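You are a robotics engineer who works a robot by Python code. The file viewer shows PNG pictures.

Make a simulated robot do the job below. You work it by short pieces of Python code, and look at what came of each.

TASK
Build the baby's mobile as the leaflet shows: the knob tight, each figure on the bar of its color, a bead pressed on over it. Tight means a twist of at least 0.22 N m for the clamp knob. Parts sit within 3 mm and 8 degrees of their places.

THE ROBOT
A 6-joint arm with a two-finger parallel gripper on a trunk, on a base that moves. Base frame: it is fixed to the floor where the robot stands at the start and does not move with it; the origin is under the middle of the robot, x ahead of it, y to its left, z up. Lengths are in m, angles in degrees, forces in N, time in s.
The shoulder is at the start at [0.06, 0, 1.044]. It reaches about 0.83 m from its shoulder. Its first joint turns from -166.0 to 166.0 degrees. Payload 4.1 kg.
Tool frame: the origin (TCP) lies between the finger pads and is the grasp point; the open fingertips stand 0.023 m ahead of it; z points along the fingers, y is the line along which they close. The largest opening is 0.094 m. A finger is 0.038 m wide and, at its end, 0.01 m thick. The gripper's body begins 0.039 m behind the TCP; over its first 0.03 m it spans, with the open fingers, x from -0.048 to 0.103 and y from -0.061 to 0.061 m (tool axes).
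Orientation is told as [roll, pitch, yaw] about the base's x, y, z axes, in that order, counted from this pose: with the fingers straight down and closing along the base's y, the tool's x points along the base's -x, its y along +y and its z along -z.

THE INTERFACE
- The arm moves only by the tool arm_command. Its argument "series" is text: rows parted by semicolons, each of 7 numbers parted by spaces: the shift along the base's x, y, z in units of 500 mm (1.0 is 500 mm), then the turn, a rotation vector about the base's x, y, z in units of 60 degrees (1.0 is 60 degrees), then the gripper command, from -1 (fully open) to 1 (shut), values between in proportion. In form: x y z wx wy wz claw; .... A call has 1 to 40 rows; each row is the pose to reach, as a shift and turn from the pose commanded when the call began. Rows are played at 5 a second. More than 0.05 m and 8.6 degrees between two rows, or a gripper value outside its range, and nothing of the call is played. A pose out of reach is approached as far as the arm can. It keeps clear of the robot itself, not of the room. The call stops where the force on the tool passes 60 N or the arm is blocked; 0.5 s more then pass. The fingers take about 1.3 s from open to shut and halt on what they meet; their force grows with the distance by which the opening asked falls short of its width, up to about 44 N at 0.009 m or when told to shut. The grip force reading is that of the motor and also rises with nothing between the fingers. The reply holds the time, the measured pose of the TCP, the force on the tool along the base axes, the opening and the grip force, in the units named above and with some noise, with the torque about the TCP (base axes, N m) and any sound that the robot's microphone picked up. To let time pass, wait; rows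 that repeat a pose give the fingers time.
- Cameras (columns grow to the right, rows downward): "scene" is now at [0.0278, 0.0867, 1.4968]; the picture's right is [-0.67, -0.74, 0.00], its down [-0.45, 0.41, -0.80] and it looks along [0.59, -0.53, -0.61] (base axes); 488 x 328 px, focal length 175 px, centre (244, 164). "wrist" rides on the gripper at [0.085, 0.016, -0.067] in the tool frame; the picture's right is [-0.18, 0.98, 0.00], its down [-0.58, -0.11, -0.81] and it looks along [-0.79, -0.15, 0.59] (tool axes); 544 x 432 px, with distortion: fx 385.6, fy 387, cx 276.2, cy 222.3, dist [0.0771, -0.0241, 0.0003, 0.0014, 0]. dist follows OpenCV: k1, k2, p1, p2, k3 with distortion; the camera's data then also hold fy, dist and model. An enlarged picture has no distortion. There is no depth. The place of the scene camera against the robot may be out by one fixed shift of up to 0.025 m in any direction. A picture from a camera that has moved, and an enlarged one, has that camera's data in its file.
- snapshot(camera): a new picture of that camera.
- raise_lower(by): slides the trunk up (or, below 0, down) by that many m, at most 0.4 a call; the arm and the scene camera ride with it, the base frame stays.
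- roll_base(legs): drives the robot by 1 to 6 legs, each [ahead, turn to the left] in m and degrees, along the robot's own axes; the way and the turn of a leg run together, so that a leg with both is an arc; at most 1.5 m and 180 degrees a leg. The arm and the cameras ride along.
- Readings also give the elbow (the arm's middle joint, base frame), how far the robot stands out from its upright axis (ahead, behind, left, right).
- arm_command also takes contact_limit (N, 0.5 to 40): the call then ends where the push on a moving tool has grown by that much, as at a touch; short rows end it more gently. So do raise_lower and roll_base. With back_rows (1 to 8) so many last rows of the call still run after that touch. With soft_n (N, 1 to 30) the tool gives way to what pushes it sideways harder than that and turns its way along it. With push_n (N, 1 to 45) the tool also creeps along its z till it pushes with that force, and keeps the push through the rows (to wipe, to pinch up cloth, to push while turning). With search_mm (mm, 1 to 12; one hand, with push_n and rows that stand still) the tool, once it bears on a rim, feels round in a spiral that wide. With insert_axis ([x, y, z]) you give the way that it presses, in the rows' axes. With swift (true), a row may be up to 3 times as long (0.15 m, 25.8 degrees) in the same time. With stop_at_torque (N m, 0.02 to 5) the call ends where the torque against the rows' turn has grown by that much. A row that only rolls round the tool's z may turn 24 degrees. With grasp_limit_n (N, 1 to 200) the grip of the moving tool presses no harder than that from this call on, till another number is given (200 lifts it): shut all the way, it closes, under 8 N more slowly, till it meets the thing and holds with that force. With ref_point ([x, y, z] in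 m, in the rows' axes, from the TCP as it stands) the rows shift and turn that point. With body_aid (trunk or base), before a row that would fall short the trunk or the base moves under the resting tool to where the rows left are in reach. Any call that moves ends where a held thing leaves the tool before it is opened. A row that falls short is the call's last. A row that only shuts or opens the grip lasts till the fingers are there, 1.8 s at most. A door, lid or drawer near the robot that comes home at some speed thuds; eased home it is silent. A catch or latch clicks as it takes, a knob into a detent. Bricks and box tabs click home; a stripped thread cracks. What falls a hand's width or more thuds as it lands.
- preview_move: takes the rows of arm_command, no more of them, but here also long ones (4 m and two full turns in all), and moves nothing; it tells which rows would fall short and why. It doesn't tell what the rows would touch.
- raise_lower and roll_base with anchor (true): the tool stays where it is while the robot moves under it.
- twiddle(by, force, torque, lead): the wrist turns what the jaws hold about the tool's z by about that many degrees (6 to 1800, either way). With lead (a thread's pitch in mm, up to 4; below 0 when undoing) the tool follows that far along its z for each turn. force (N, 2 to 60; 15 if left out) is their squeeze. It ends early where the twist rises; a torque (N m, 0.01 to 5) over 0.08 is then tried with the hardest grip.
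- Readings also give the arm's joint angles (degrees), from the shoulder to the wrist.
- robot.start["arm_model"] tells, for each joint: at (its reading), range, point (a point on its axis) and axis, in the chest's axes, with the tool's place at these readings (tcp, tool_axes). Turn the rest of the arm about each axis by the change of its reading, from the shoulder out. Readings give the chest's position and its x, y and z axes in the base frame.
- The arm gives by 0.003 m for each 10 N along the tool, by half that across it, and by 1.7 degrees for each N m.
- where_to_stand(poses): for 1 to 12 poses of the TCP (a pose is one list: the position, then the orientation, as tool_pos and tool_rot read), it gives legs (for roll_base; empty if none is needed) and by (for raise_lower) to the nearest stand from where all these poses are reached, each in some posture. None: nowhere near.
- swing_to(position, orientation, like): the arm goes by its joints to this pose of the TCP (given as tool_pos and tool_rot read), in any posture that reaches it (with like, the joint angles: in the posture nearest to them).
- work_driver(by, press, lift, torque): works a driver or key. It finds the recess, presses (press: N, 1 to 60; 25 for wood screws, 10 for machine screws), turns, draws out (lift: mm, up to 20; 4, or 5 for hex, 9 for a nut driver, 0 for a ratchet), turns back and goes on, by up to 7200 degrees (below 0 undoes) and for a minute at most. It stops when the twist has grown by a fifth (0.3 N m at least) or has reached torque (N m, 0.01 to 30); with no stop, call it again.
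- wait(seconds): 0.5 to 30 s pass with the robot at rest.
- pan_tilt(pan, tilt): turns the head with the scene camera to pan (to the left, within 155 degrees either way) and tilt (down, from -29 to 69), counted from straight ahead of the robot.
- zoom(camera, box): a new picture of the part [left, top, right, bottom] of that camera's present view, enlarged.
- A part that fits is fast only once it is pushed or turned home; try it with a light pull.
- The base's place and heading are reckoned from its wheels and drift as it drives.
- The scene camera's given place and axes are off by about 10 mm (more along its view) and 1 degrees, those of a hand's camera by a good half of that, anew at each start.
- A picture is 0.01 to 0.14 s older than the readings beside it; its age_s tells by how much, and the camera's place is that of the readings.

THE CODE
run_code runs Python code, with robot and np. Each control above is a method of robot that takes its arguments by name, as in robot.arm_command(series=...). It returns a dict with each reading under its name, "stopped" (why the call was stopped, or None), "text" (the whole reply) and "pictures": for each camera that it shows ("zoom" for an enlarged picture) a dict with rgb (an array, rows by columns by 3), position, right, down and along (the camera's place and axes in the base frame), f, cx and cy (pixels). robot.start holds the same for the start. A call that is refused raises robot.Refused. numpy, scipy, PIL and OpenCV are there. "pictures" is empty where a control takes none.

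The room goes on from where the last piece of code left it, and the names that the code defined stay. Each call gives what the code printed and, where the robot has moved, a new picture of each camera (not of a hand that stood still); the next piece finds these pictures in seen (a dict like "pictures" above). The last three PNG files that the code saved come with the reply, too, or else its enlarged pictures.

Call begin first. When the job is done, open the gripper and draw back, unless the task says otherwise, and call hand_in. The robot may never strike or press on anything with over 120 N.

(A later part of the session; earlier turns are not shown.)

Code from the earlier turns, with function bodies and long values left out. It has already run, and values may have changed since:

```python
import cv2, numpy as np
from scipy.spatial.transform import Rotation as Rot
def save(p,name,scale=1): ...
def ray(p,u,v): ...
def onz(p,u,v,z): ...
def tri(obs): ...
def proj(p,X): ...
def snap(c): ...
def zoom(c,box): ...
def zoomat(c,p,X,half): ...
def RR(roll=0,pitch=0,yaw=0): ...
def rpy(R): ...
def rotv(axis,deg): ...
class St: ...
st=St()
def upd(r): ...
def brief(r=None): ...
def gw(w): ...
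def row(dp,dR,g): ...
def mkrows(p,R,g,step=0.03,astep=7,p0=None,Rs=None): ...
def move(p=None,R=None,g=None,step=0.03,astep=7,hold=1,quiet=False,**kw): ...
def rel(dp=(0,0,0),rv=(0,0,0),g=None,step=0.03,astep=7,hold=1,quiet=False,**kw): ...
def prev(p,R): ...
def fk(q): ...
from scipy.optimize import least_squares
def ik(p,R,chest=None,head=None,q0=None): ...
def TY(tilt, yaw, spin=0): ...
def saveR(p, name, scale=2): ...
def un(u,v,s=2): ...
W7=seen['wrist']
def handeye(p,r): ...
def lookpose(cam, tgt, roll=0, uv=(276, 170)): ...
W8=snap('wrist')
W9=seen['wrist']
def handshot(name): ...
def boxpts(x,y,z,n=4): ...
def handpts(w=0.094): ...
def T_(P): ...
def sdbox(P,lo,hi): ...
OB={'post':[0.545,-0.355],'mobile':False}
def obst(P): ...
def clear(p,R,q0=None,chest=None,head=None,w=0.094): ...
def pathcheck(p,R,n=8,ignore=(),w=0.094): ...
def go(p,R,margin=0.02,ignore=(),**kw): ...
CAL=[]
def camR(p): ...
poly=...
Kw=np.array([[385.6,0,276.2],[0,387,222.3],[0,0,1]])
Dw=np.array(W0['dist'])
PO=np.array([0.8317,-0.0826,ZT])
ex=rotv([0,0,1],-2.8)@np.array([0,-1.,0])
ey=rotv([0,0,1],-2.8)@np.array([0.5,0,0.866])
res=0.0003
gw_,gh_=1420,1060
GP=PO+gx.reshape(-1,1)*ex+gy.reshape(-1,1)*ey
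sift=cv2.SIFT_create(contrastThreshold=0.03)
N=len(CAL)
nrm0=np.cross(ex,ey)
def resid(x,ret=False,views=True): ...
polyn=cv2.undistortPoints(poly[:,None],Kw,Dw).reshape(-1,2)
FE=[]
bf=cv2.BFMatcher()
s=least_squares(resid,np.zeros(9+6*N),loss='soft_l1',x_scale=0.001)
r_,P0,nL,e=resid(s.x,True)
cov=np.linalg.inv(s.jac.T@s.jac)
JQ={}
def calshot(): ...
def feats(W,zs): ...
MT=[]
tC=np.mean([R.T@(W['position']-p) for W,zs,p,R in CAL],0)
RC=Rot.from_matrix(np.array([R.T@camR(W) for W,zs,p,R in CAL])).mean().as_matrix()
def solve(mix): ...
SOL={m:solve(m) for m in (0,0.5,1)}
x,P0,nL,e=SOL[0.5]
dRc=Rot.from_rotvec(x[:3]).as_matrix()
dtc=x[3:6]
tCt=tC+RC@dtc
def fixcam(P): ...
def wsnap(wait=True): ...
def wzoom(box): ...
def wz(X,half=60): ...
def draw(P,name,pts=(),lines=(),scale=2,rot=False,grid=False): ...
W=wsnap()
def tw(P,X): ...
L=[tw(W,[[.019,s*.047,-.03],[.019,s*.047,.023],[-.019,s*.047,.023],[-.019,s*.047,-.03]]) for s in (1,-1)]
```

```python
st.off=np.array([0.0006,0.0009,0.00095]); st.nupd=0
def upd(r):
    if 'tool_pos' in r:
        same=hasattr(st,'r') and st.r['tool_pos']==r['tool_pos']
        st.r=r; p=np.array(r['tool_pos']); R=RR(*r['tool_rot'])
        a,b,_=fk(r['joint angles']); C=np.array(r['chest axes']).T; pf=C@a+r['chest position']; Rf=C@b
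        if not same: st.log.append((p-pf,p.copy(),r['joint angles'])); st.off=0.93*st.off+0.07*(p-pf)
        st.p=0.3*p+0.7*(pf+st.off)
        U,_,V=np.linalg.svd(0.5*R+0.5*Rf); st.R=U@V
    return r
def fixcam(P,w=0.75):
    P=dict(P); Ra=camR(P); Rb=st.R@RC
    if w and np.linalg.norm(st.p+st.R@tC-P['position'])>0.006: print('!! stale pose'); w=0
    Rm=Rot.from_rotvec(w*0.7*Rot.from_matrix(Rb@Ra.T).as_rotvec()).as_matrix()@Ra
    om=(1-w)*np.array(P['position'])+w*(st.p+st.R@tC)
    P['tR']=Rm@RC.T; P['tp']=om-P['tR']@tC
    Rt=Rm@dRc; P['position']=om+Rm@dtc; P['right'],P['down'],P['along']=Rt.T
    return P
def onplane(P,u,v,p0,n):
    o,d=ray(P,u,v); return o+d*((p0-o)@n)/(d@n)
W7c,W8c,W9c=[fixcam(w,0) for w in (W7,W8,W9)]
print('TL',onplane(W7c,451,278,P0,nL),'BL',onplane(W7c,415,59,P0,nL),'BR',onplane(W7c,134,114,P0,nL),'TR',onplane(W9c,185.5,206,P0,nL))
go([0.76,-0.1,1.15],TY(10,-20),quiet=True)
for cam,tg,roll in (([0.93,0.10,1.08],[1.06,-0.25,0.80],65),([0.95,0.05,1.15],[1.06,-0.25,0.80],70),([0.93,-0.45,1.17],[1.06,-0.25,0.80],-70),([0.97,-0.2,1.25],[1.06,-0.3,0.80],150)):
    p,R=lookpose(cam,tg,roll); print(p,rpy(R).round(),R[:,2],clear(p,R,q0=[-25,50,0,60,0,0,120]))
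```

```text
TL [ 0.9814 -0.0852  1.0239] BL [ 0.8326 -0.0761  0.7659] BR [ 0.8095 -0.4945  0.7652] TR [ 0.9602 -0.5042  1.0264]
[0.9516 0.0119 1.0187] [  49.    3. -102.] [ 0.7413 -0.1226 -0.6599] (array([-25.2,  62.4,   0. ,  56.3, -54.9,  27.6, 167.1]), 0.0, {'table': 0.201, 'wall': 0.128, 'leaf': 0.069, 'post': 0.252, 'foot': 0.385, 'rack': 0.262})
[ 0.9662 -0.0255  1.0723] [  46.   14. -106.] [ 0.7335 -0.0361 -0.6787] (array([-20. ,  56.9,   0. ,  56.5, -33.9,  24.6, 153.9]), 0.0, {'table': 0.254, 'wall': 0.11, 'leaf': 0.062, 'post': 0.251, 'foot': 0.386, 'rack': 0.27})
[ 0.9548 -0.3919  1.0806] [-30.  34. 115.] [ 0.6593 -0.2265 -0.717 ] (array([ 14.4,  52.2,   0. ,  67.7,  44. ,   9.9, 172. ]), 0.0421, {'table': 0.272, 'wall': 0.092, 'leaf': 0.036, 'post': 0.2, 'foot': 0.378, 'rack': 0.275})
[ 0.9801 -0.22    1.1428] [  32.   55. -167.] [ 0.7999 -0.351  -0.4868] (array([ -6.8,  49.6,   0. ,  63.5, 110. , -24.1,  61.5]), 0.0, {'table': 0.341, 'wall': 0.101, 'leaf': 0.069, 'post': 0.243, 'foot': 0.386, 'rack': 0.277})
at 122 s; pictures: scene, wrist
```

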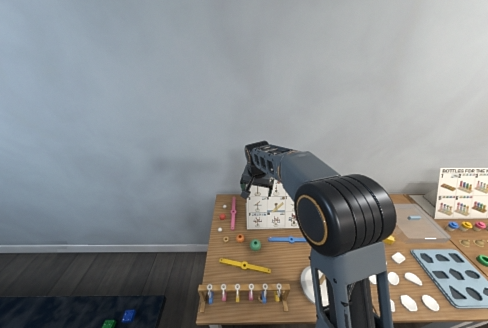

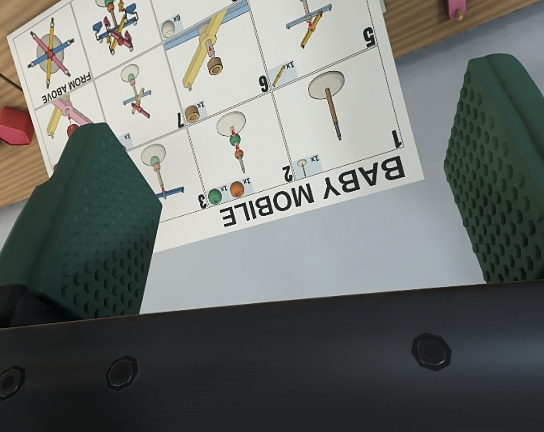

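```python
V={}
def view(name,cam,tg,roll=0,uv=(300,150),margin=0.025):
    p,R=lookpose(cam,tg,roll,uv); go(p,R,quiet=True,margin=margin); V[name]=wsnap(); return V[name]
go([0.62,0.05,1.1],TY(0,-60),quiet=True)
view('r1',[0.50,0.30,1.02],[0.52,0.03,0.84],0); draw(V['r1'],'a.png')
view('r2',[0.66,0.20,1.06],[0.52,0.0,0.84],20); draw(V['r2'],'b.png')
view('r3',[0.72,-0.02,1.12],[0.545,-0.355,0.92],0); draw(V['r3'],'c.png')
brief()
```

```text
Traceback (most recent call last):
  File "code31", line 7, in <module>
    view('r2',[0.66,0.20,1.06],[0.52,0.0,0.84],20); draw(V['r2'],'b.png')
    ~~~~^^^^^^^^^^^^^^^^^^^^^^^^^^^^^^^^^^^^^^^^^^
  File "code31", line 4, in view
    p,R=lookpose(cam,tg,roll,uv); go(p,R,quiet=True,margin=margin); V[name]=wsnap(); return V[name]
                                  ~~^^^^^^^^^^^^^^^^^^^^^^^^^^^^^^
  File "code23", line 45, in go
    if min(m.values())<margin or E>0.004: raise Exception('path: %s ik %s q %s'%(m,E,q))
                                          ^^^^^^^^^^^^^^^^^^^^^^^^^^^^^^^^^^^^^^^^^^^^^^
Exception: path: {'table': 0.198, 'wall': 0.46, 'leaf': 0.275, 'post': 0.288, 'foot': 0.386, 'rack': 0.063} ik 0.0478 q [-47.2  36.2   0.   98.   -5.8  49.5 172. ]
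at 127 s; pictures: scene, wrist, a.png
```

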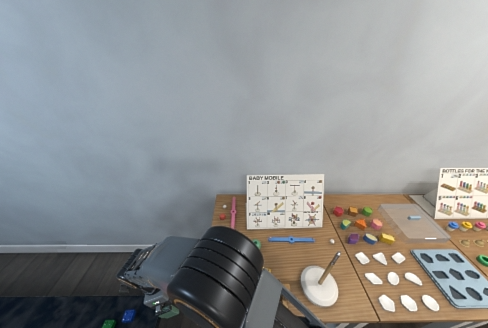

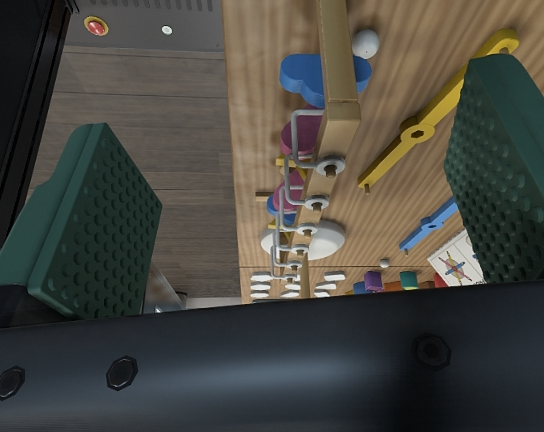

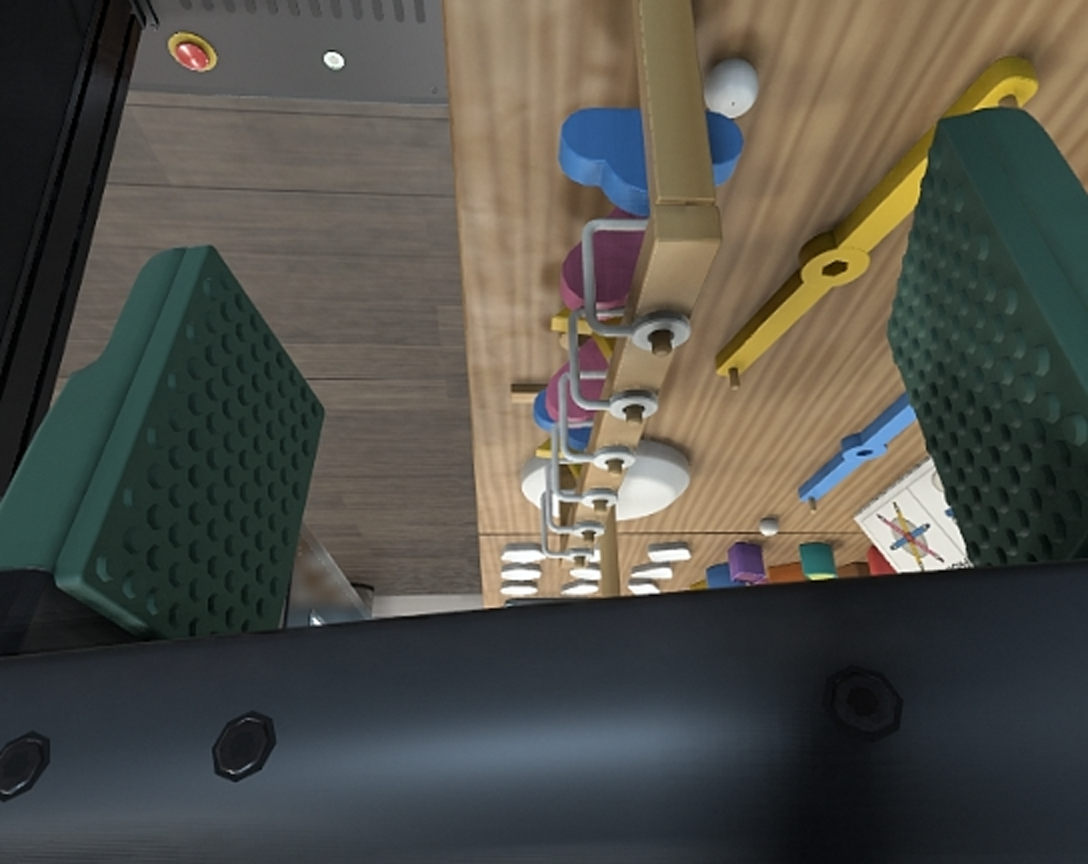

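```python
V['r1z']=wzoom([265,35,405,215]); draw(V['r1z'],'a.png')
view('r2',[0.58,0.33,0.97],[0.48,0.0,0.88],0,uv=(300,200)); draw(V['r2'],'b.png')
view('r3',[0.40,0.22,1.10],[0.52,-0.02,0.86],0); draw(V['r3'],'c.png')
```

```text
at 131 s; pictures: scene, wrist, a.png, b.png, c.png
```

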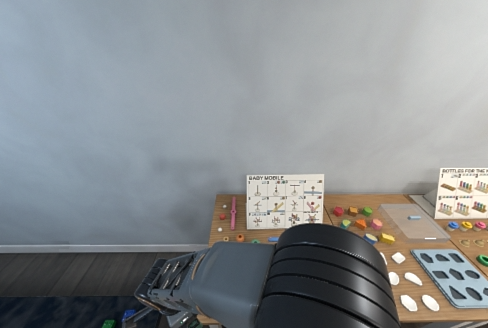

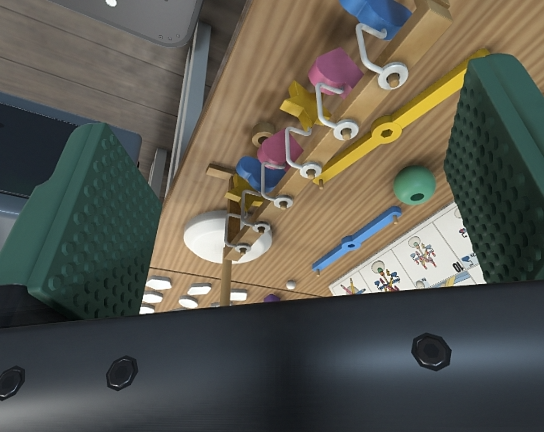

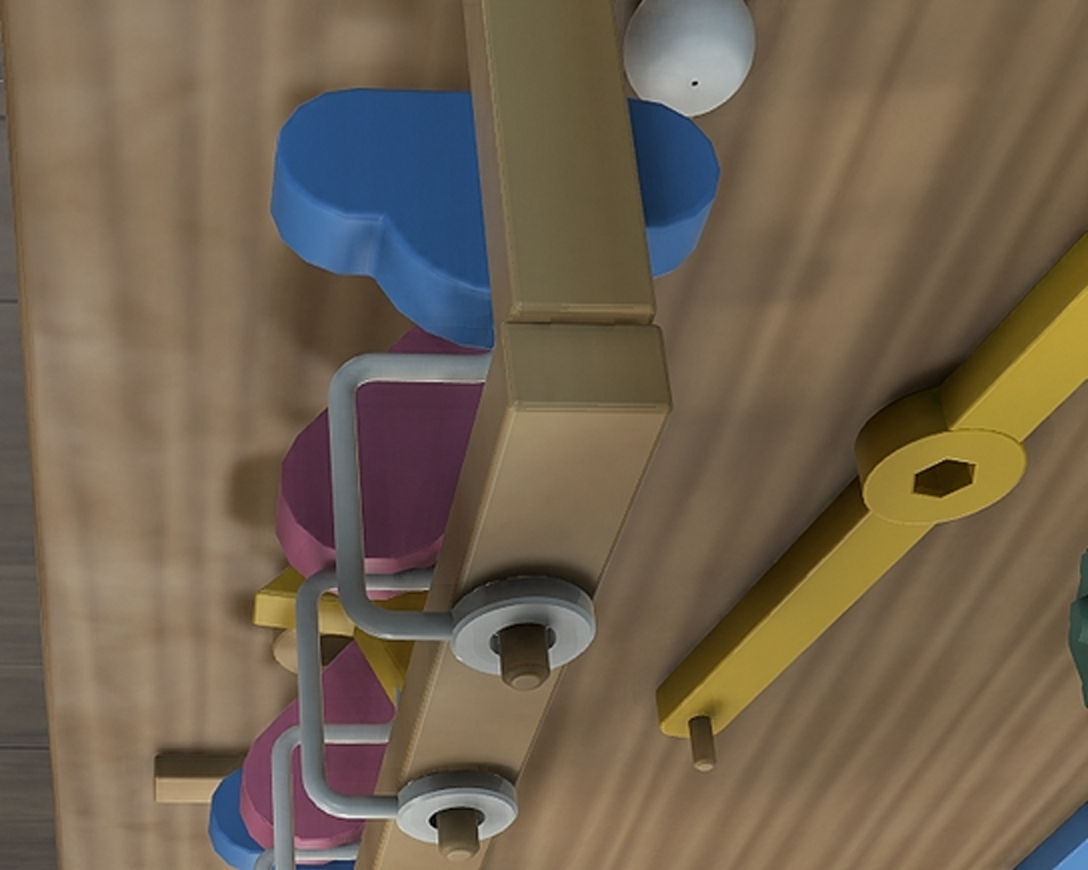

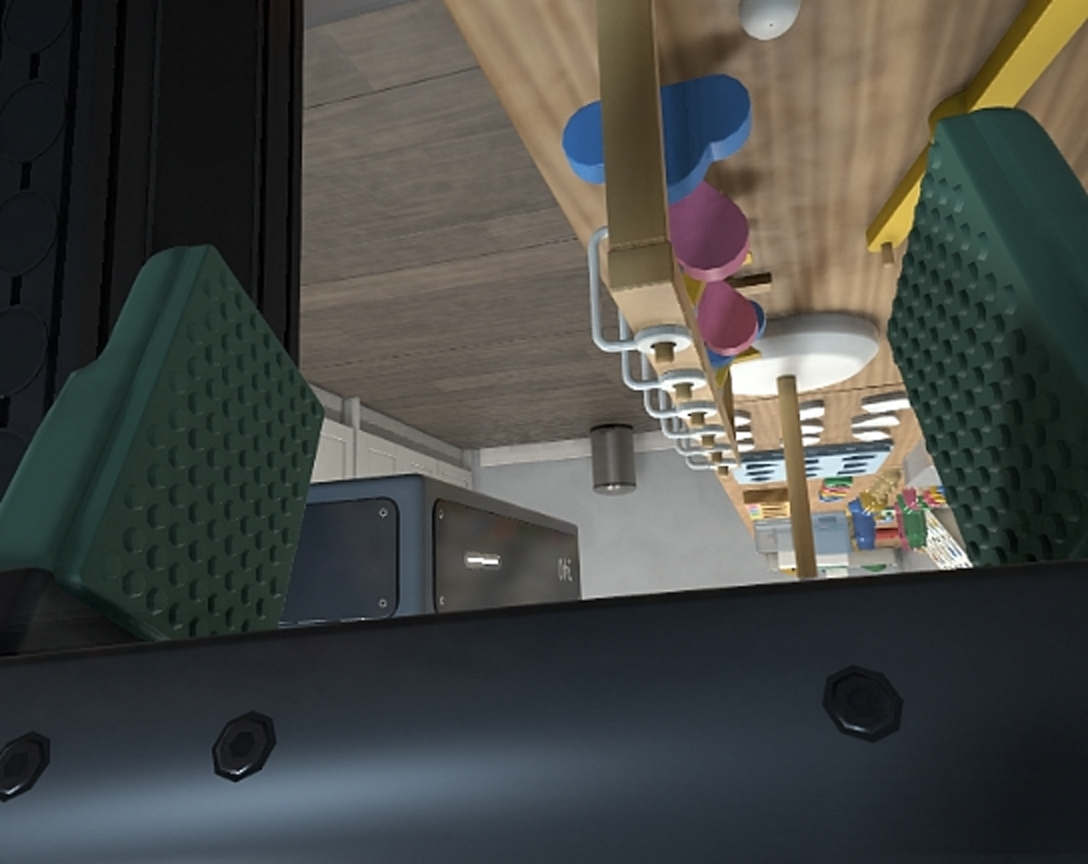

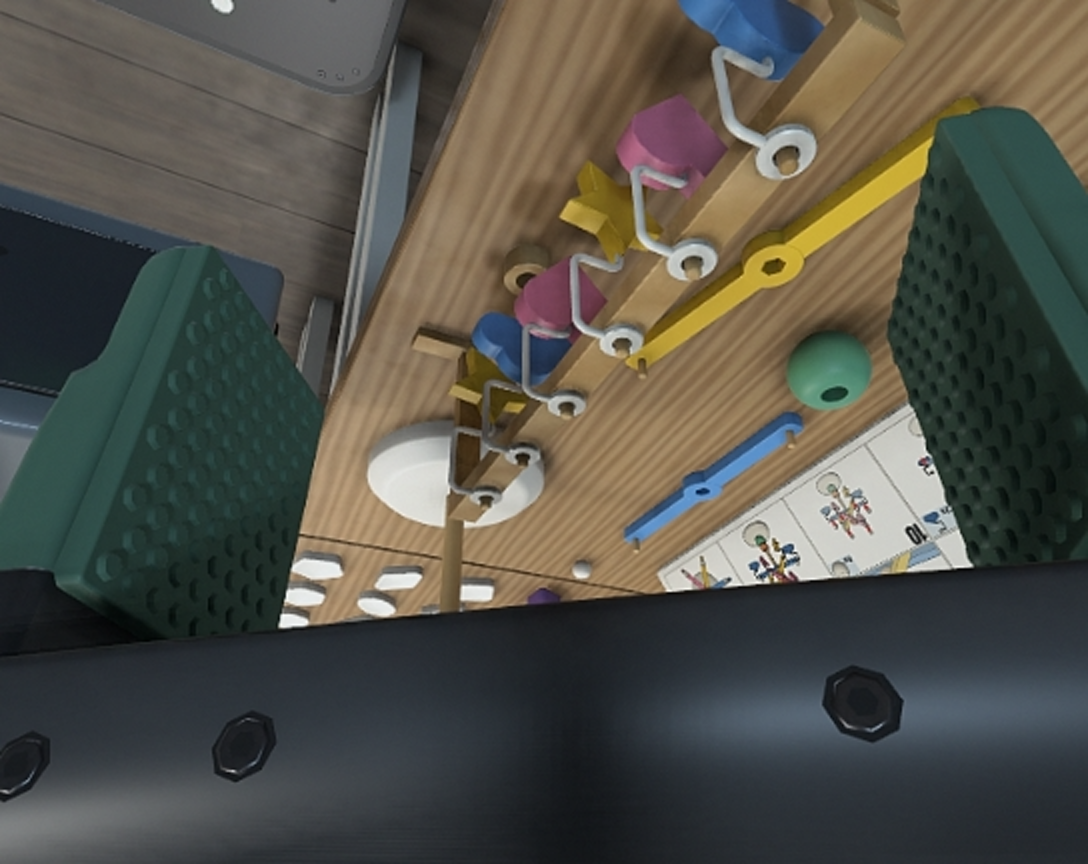

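```python
def px(u,v,s=2): return ((u+0.5)/s-0.5,(v+0.5)/s-0.5)
def T3(*obs): return tri([(V[n] if isinstance(n,str) else n,*px(u,v)) for n,u,v in obs])
def Z3(n,u,v,z): return onz(V[n] if isinstance(n,str) else n,*px(u,v),z)
pegs=[T3(('r1',661,348),('r2',665,360),('r3',787,167)),T3(('r1',633,416),('r2',683,397),('r3',693,271)),T3(('r1',615,469),('r3',622,352)),T3(('r1',600,508),('r3',566,413)),T3(('r1',589,538),('r3',522,461)),T3(('r1',580,563),('r3',486,504),('r2',723,474))]
for p in pegs: print(p)
print('yellow hub',T3(('r1',835,267),('r3',773,266),('r1z',944,478)))
print('yellow peg',T3(('r1',735,385),('r3',643,374),('r2',889,261)))
print('bead3 top',T3(('r1',734,103),('r2',771,23),('r1z',694,83)))
C=np.array(st.r['chest axes']).T; c0=np.array(st.r['chest position'])
print('shelf corner',(T3(('r2',422,474),('r3',281,268))[0]-c0)@C+[0,0,c0[2]],T3(('r2',422,474),('r3',281,268))[1])
def RB(P): return (np.array(P)-[c0[0],c0[1],0])@C
for uv in ((422,474),(578,526)):
    o,d=ray(V['r2'],*px(*uv)); o=RB(o); d=d@C; print('shelf low',o+d*(0.195-o[0])/d[0])
print('right leg foot',RB(Z3('r3',398,43,0)),RB(Z3('r3',422,52,0)))
print('base edge',RB(Z3('r3',300,78,0.24)),RB(Z3('r3',150,20,0.24)),RB(Z3('r3',392,20,0.24)),RB(Z3('r1',200,97,0.24)),RB(Z3('r1',430,104,0.24)))
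print('stand',T3(('r2',786,378),('r3',455,482)))
```

```text
(array([0.527 , 0.0907, 0.8982]), [0.0003, 0.0002, 0.0002])
(array([0.5228, 0.0418, 0.8979]), [0.0008, 0.0005, 0.0004])
(array([ 0.5198, -0.01  ,  0.897 ]), [0.0003, 0.0003])
(array([ 0.5155, -0.0599,  0.897 ]), [0.0, 0.0])
(array([ 0.5115, -0.1086,  0.8969]), [0.0003, 0.0003])
(array([ 0.5075, -0.1568,  0.8984]), [0.0006, 0.0002, 0.0004])
yellow hub (array([ 0.6456, -0.048 ,  0.7709]), [0.0003, 0.0003, 0.0005])
yellow peg (array([ 0.6138, -0.1536,  0.7826]), [0.0006, 0.0003, 0.0007])
bead3 top (array([0.5679, 0.0663, 0.7747]), [0.0003, 0.0007, 0.0005])
shelf corner [0.1781 0.1939 0.9089] [0.0003, 0.0003]
shelf low [0.195  0.2279 0.9155]
shelf low [ 0.195  -0.0408  0.9162]
right leg foot [ 0.2797 -0.2843 -0.0001] [ 0.3149 -0.2819 -0.0001]
base edge [ 0.1653 -0.2252  0.24  ] [ 0.0086 -0.2296  0.24  ] [ 0.2433 -0.1118  0.24  ] [-0.095  -0.2381  0.24  ] [ 0.1795 -0.2321  0.24  ]
stand (array([ 0.5369, -0.3351,  0.7913]), [0.0055, 0.0055])
at 131 s; pictures: none, as the robot has not moved
```

```python
for uv in ((578,526),):
    o,d=ray(V['r2'],*px(*uv)); o=RB(o); d=d@C; print('shelf low far',o+d*(0.18-o[0])/d[0], o+d*(0.909-o[2])/d[2])
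go([0.55,0.0,1.15],TY(0,-30),quiet=True)
go([0.66,-0.25,1.17],TY(0,30),quiet=True)
go([0.66,-0.48,1.15],TY(0,100),quiet=True)
view('s1',[0.66,-0.60,1.15],[0.50,-0.33,0.95],0,uv=(300,170)); draw(V['s1'],'a.png'); V['s1z']=wz([0.535,-0.345,1.0],50)
view('s2',[0.48,-0.64,1.13],[0.48,-0.33,0.95],0,uv=(300,170)); draw(V['s2'],'b.png'); V['s2z']=wz([0.535,-0.345,1.0],50)
save(np.hstack([V['s1z']['rgb'],V['s2z']['rgb']]),'c.png')
```

```text
shelf low far [ 0.18   -0.0993  0.9104] [ 0.1762 -0.114   0.909 ]
at 143 s; pictures: scene, wrist, a.png, b.png, c.png
```

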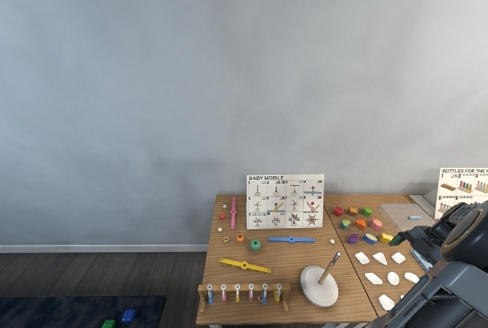

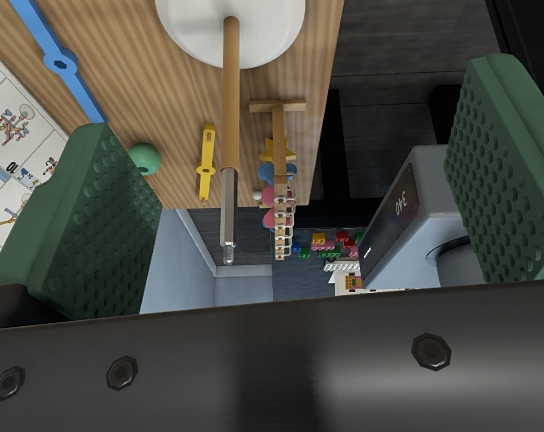

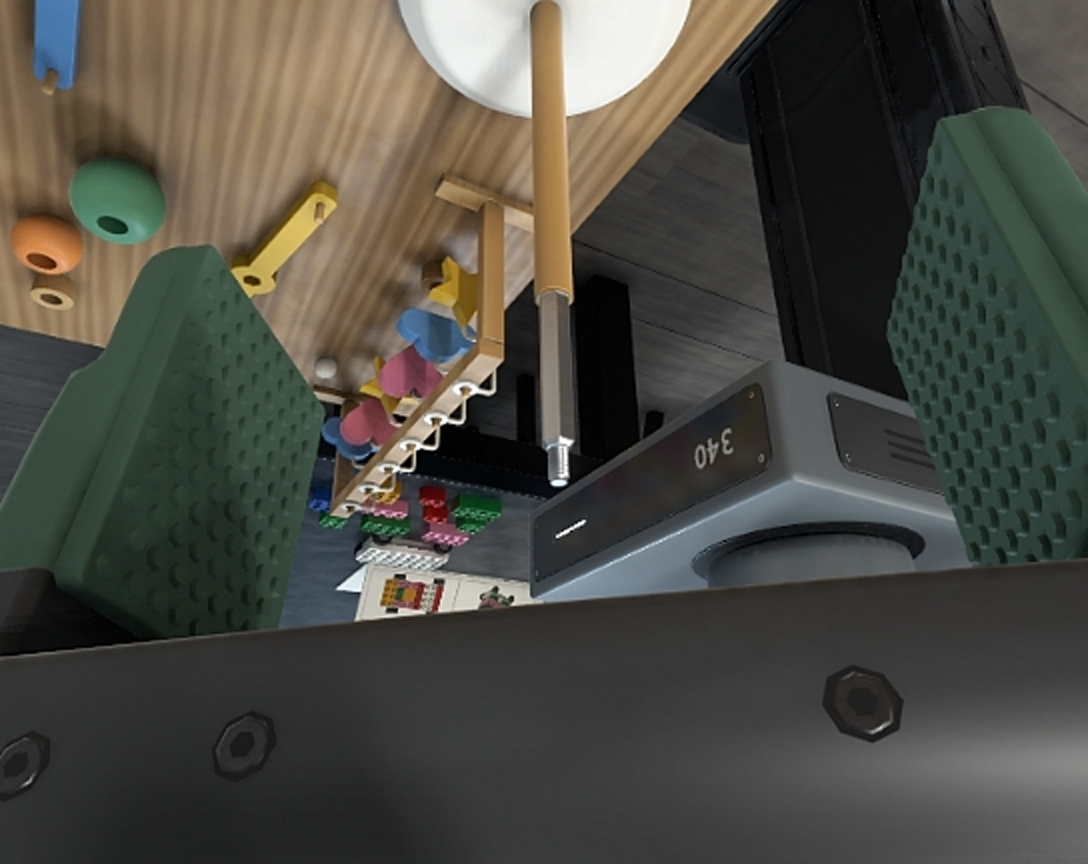

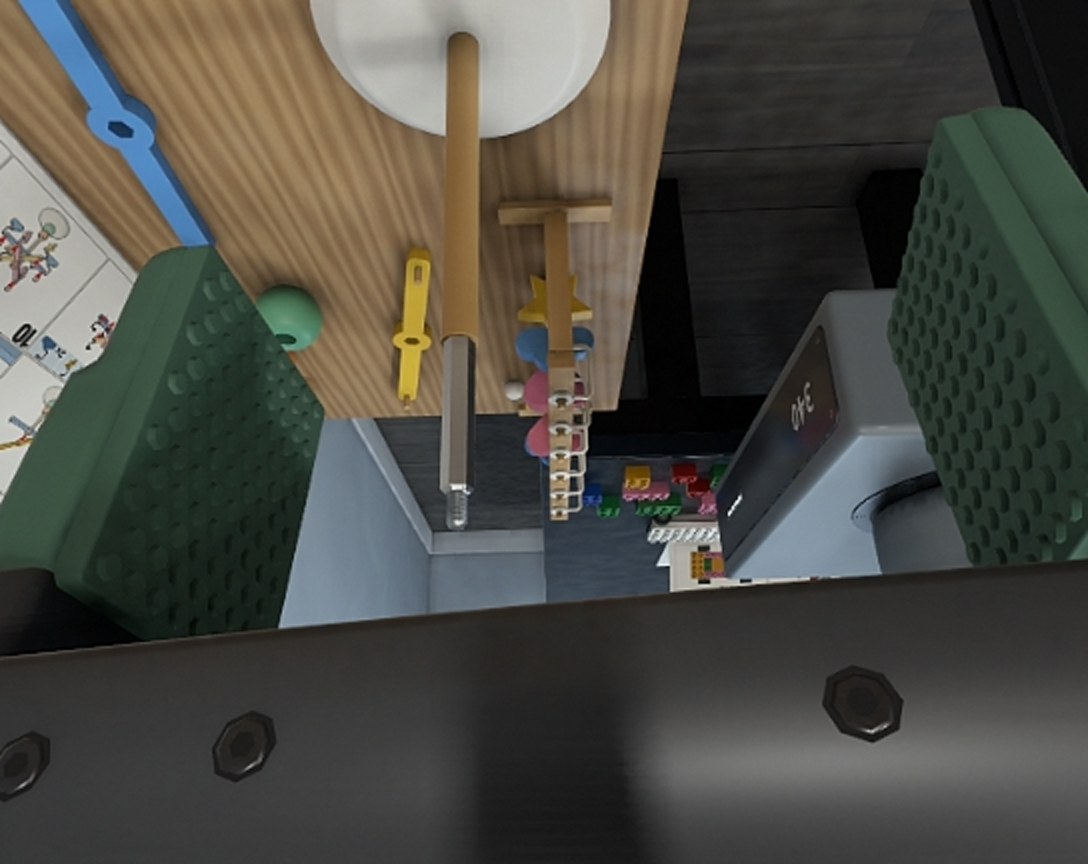

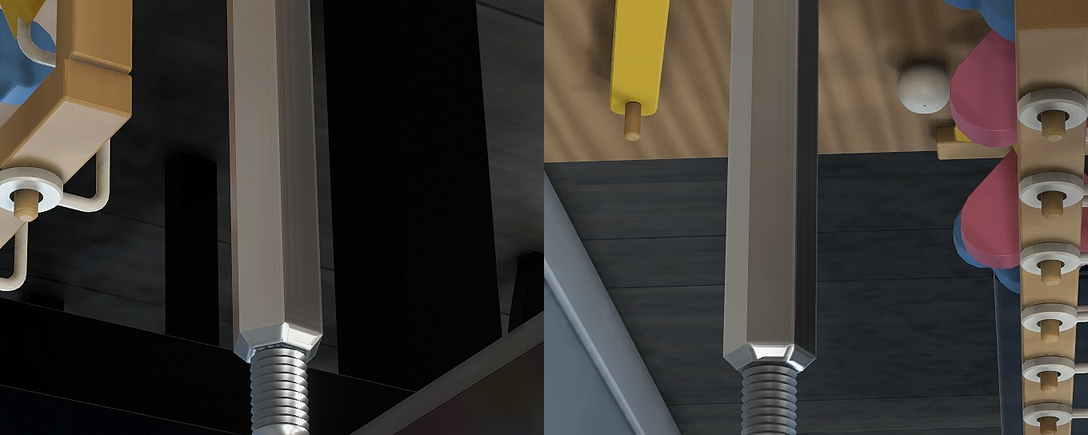

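```python
top=T3(('s1',558,483),('s2',457,524)); print('top',top,RB(top[0]))
print('shelf FR low',RB(T3(('s1',773,361),('s2',830,293))[0]),'FR top',RB(T3(('s1',797,477),('s2',856,430))[0]))
print('shoulder',T3(('s1',554,292),('s2',459,335)),'bottom',T3(('s1',545,1),('s2',463,33)))
print('green hole',T3(('s1',113,227),('r3',834,394)),'orange hole',Z3('s1',40,262,0.79),'spacer1',Z3('s1',52,298,0.771))
V['s2z2']=wz(top[0]-[0,0,0.012],25); draw(V['s2z2'],'a.png')
print('wall base',Z3('s2',432,533,0),Z3('s2',363,418,0))
```

```text
top (array([ 0.5397, -0.3537,  1.0405]), [0.0009, 0.0009]) [ 0.3586 -0.1493  1.0404]
shelf FR low [ 0.1781 -0.1028  0.9111] FR top [ 0.181  -0.1082  0.9884]
shoulder (array([ 0.5399, -0.3555,  0.9567]), [0.0001, 0.0001]) bottom (array([ 0.5401, -0.3546,  0.7809]), [0.0003, 0.0003])
green hole (array([ 0.731 , -0.1088,  0.8006]), [0.0003, 0.0003]) orange hole [ 0.7784 -0.0326  0.79  ] spacer1 [0.7804 0.0434 0.771 ]
wall base [1.3642 3.0935 0.    ] [1.2865 1.7061 0.    ]
at 143 s; pictures: a.png
```

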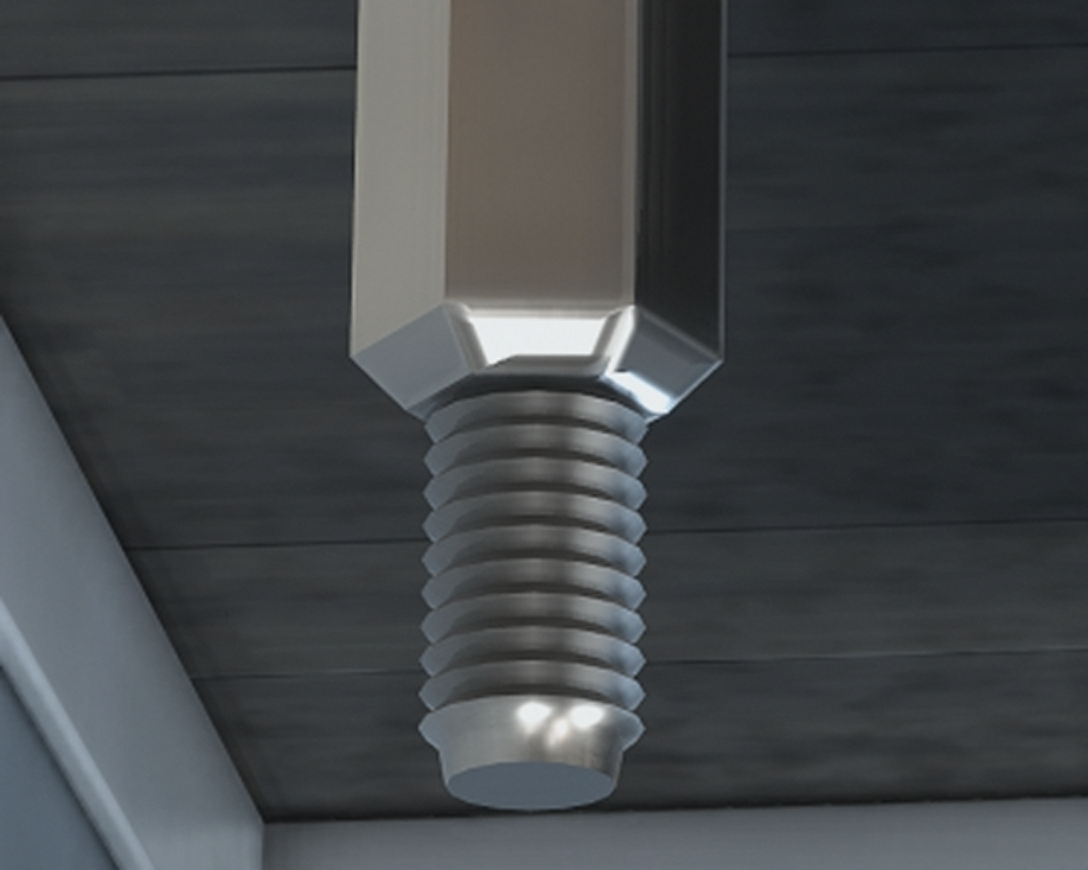

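```python
OB['post']=[0.540,-0.3545]
go([0.62,-0.5,1.2],TY(0,60),quiet=True)
go([0.62,-0.2,1.22],TY(0,0),quiet=True)
upd(robot.raise_lower(by=0.006)); print(st.r['chest position'],st.r['trunk travel left (down, up)'])
go([0.5,0.12,1.15],TY(0,-60),quiet=True)
view('d0',[0.42,0.38,0.98],[0.44,0.0,0.90],0,uv=(300,200))
upd(robot.roll_base(legs=[[0.09,0]])); brief(); print(st.r['robot x, y, heading'],st.r['chest position'],st.r['chest axes'][0])
V['d1']=wsnap(); draw(V['d1'],'a.png',rot=True)
```

```text
[0.1924, -0.1761, 1.1588] [-0.59, 0.0]
pos [0.5009, 0.2663, 0.9598] rot [-3.2, -27.5, -80.3] F [0.0, -0.4, 0.6] T [0.01, -0.03, -0.01] w 0.094 g 0.0 J [-78.0, 55.4, 0.0, 74.9, -8.9, 76.2, 158.9]  
[0.2782, -0.1845, -4.2] [0.2804, -0.1834, 1.16] [0.9972, -0.0752, 0.001]
at 156 s; pictures: scene, wrist, a.png
```

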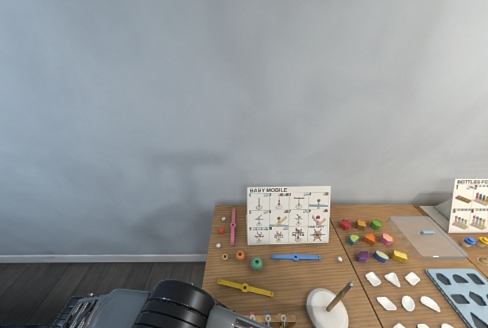

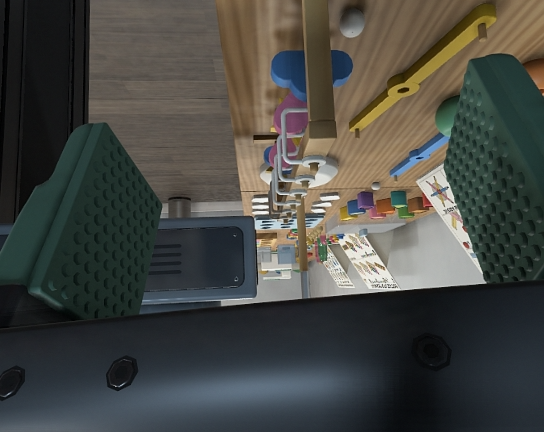

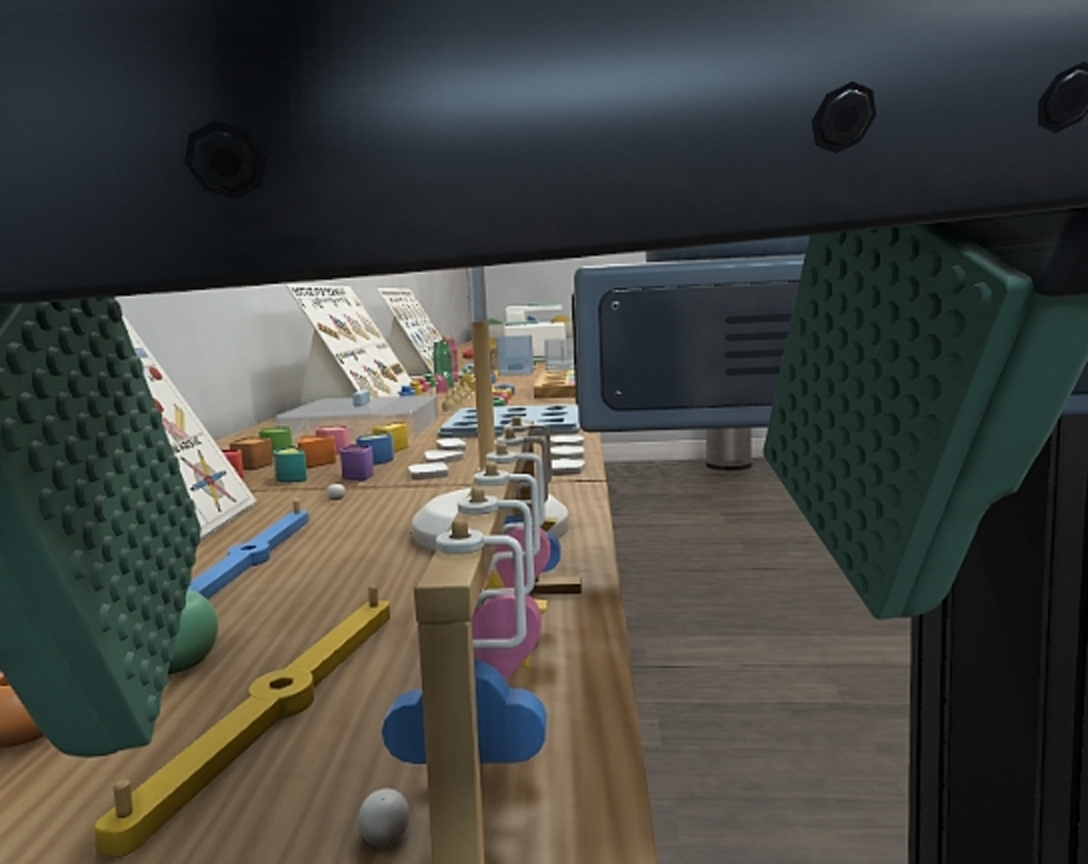

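```python
def drive(a,t=0):
    r=upd(robot.roll_base(legs=[[a,t]])); brief(); print(r['time_s'],r['robot x, y, heading'],r['chest position'],np.degrees(np.arctan2(r['chest axes'][0][1],r['chest axes'][0][0])).round(2)); return r
drive(0.06)
V['d2']=wsnap(); draw(V['d2'],'a.png',rot=True,pts=[np.array([p[0] for p in pegs])])
```

```text
pos [0.5627, 0.2608, 0.9591] rot [-3.4, -27.5, -80.3] F [0.0, 0.1, -0.2] T [0.03, 0.01, -0.08] w 0.094 g 0.0 J [-77.9, 55.4, 0.0, 74.9, -8.9, 76.2, 158.9]  
156.8 [0.3415, -0.186, -4.2] [0.341, -0.1874, 1.1587] -4.27
at 157 s; pictures: scene, wrist, a.png
```

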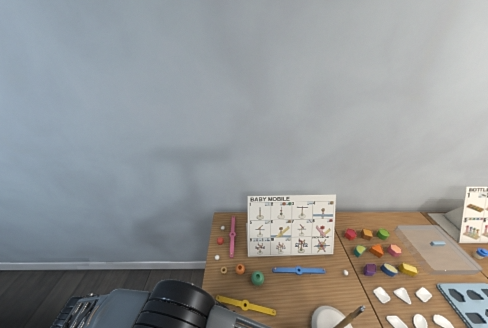

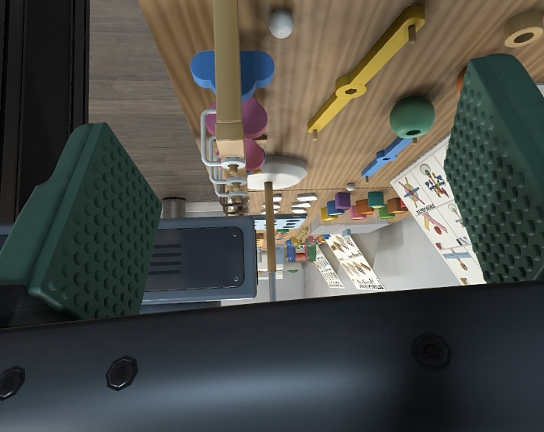

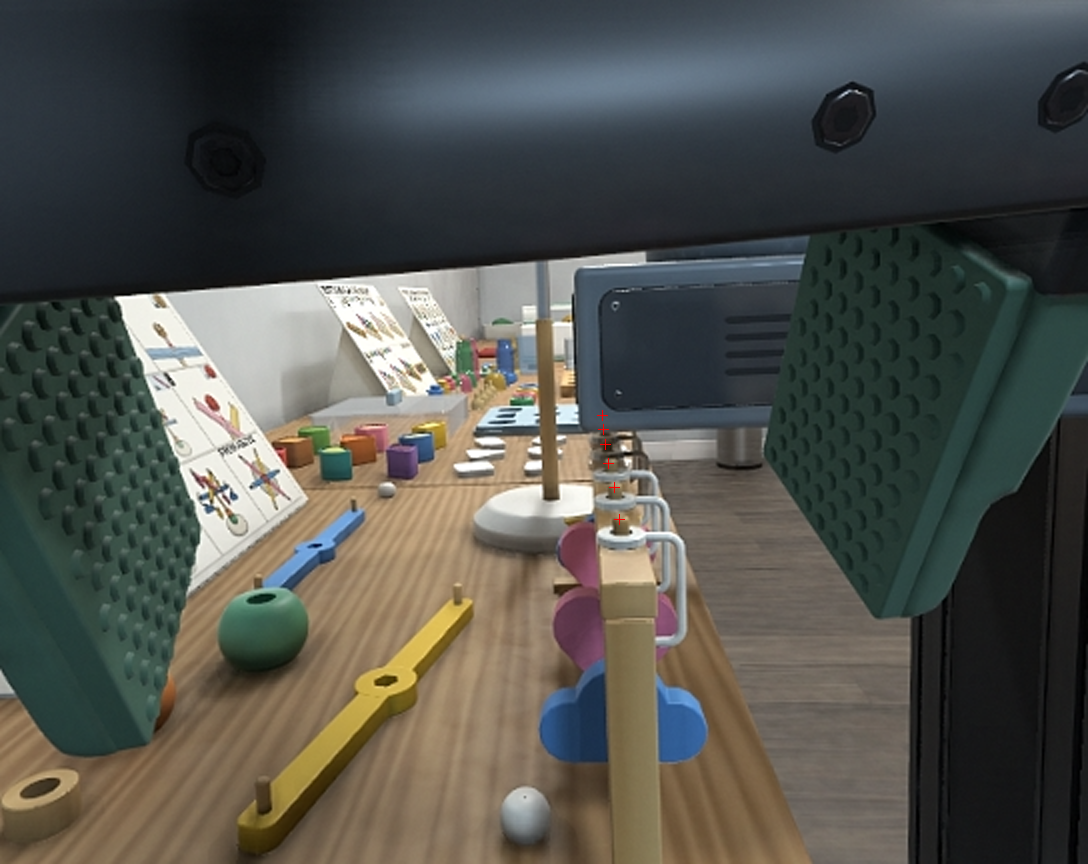

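```python
drive(0.08)
V['d3']=wsnap(); draw(V['d3'],'a.png',rot=True,pts=[np.array([p[0] for p in pegs]),[0.54,-0.3545,0.781]])
robot.pan_tilt(pan=0,tilt=55)
```

```text
pos [0.6403, 0.2563, 0.9601] rot [-3.3, -27.5, -80.1] F [-0.4, 0.1, -1.1] T [-0.02, -0.04, -0.01] w 0.094 g 0.0 J [-78.0, 55.4, 0.0, 74.9, -8.9, 76.2, 158.9]  
158.4 [0.4232, -0.1932, -4.1] [0.4205, -0.1934, 1.1593] -4.06
at 160 s; pictures: scene, wrist, a.png
```

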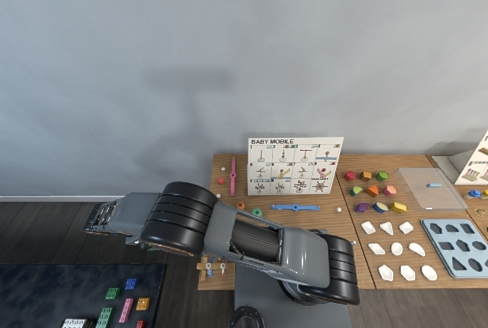

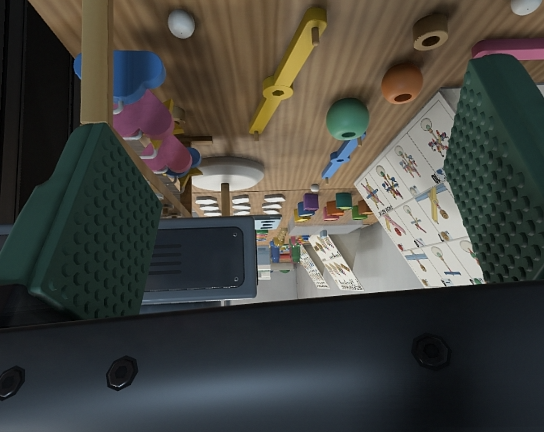

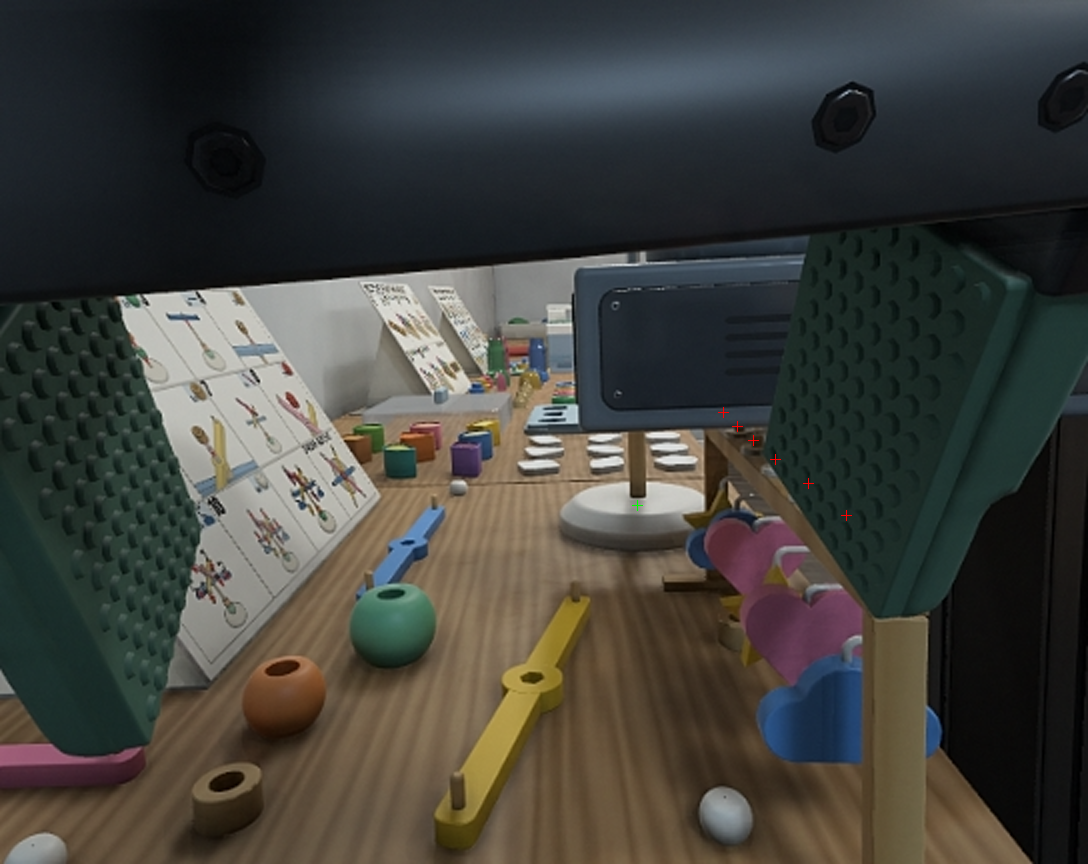

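```python
go([0.75,0.18,1.05],TY(10,-75),quiet=True)
for cam,tg,roll in (([1.0,0.12,1.0],[1.06,-0.25,0.80],30),([1.03,0.03,1.12],[1.06,-0.25,0.80],30),([1.04,-0.1,1.17],[1.06,-0.3,0.78],30)):
    p,R=lookpose(cam,tg,roll); print(p,rpy(R).round(),R[:,2],clear(p,R))
view('g1',[1.0,0.12,1.0],[1.06,-0.25,0.80],30); draw(V['g1'],'a.png')
view('g2',[1.03,0.03,1.12],[1.06,-0.25,0.80],30); draw(V['g2'],'b.png')
```

```text
[1.0106 0.0196 0.9576] [ 24. -16. -92.] [ 0.4063 -0.2575 -0.8767] (array([-33.9,  51. ,   0. ,  84.5, -43.1,  38.5, 151. ]), 0.0, {'table': 0.152, 'wall': 0.064, 'leaf': 0.069, 'post': 0.137, 'foot': 0.32, 'rack': 0.2})
[ 1.0328 -0.0496  1.0449] [ 21.   5. -94.] [ 0.3568  0.0474 -0.933 ] (array([-19.9,  37.4,   0. ,  90. ,  -5.6,  31.9, 115.3]), 0.0, {'table': 0.244, 'wall': 0.037, 'leaf': 0.026, 'post': 0.137, 'foot': 0.32, 'rack': 0.2})
[ 1.0402 -0.1591  1.0778] [ 18.  18. -95.] [ 0.3346  0.2705 -0.9027] (array([-2.9, 33.5,  0. , 91.2, 26.6, 38.3, 78.5]), 0.0, {'table': 0.277, 'wall': 0.021, 'leaf': 0.005, 'post': 0.137, 'foot': 0.32, 'rack': 0.2})
at 167 s; pictures: scene, wrist, a.png, b.png
```

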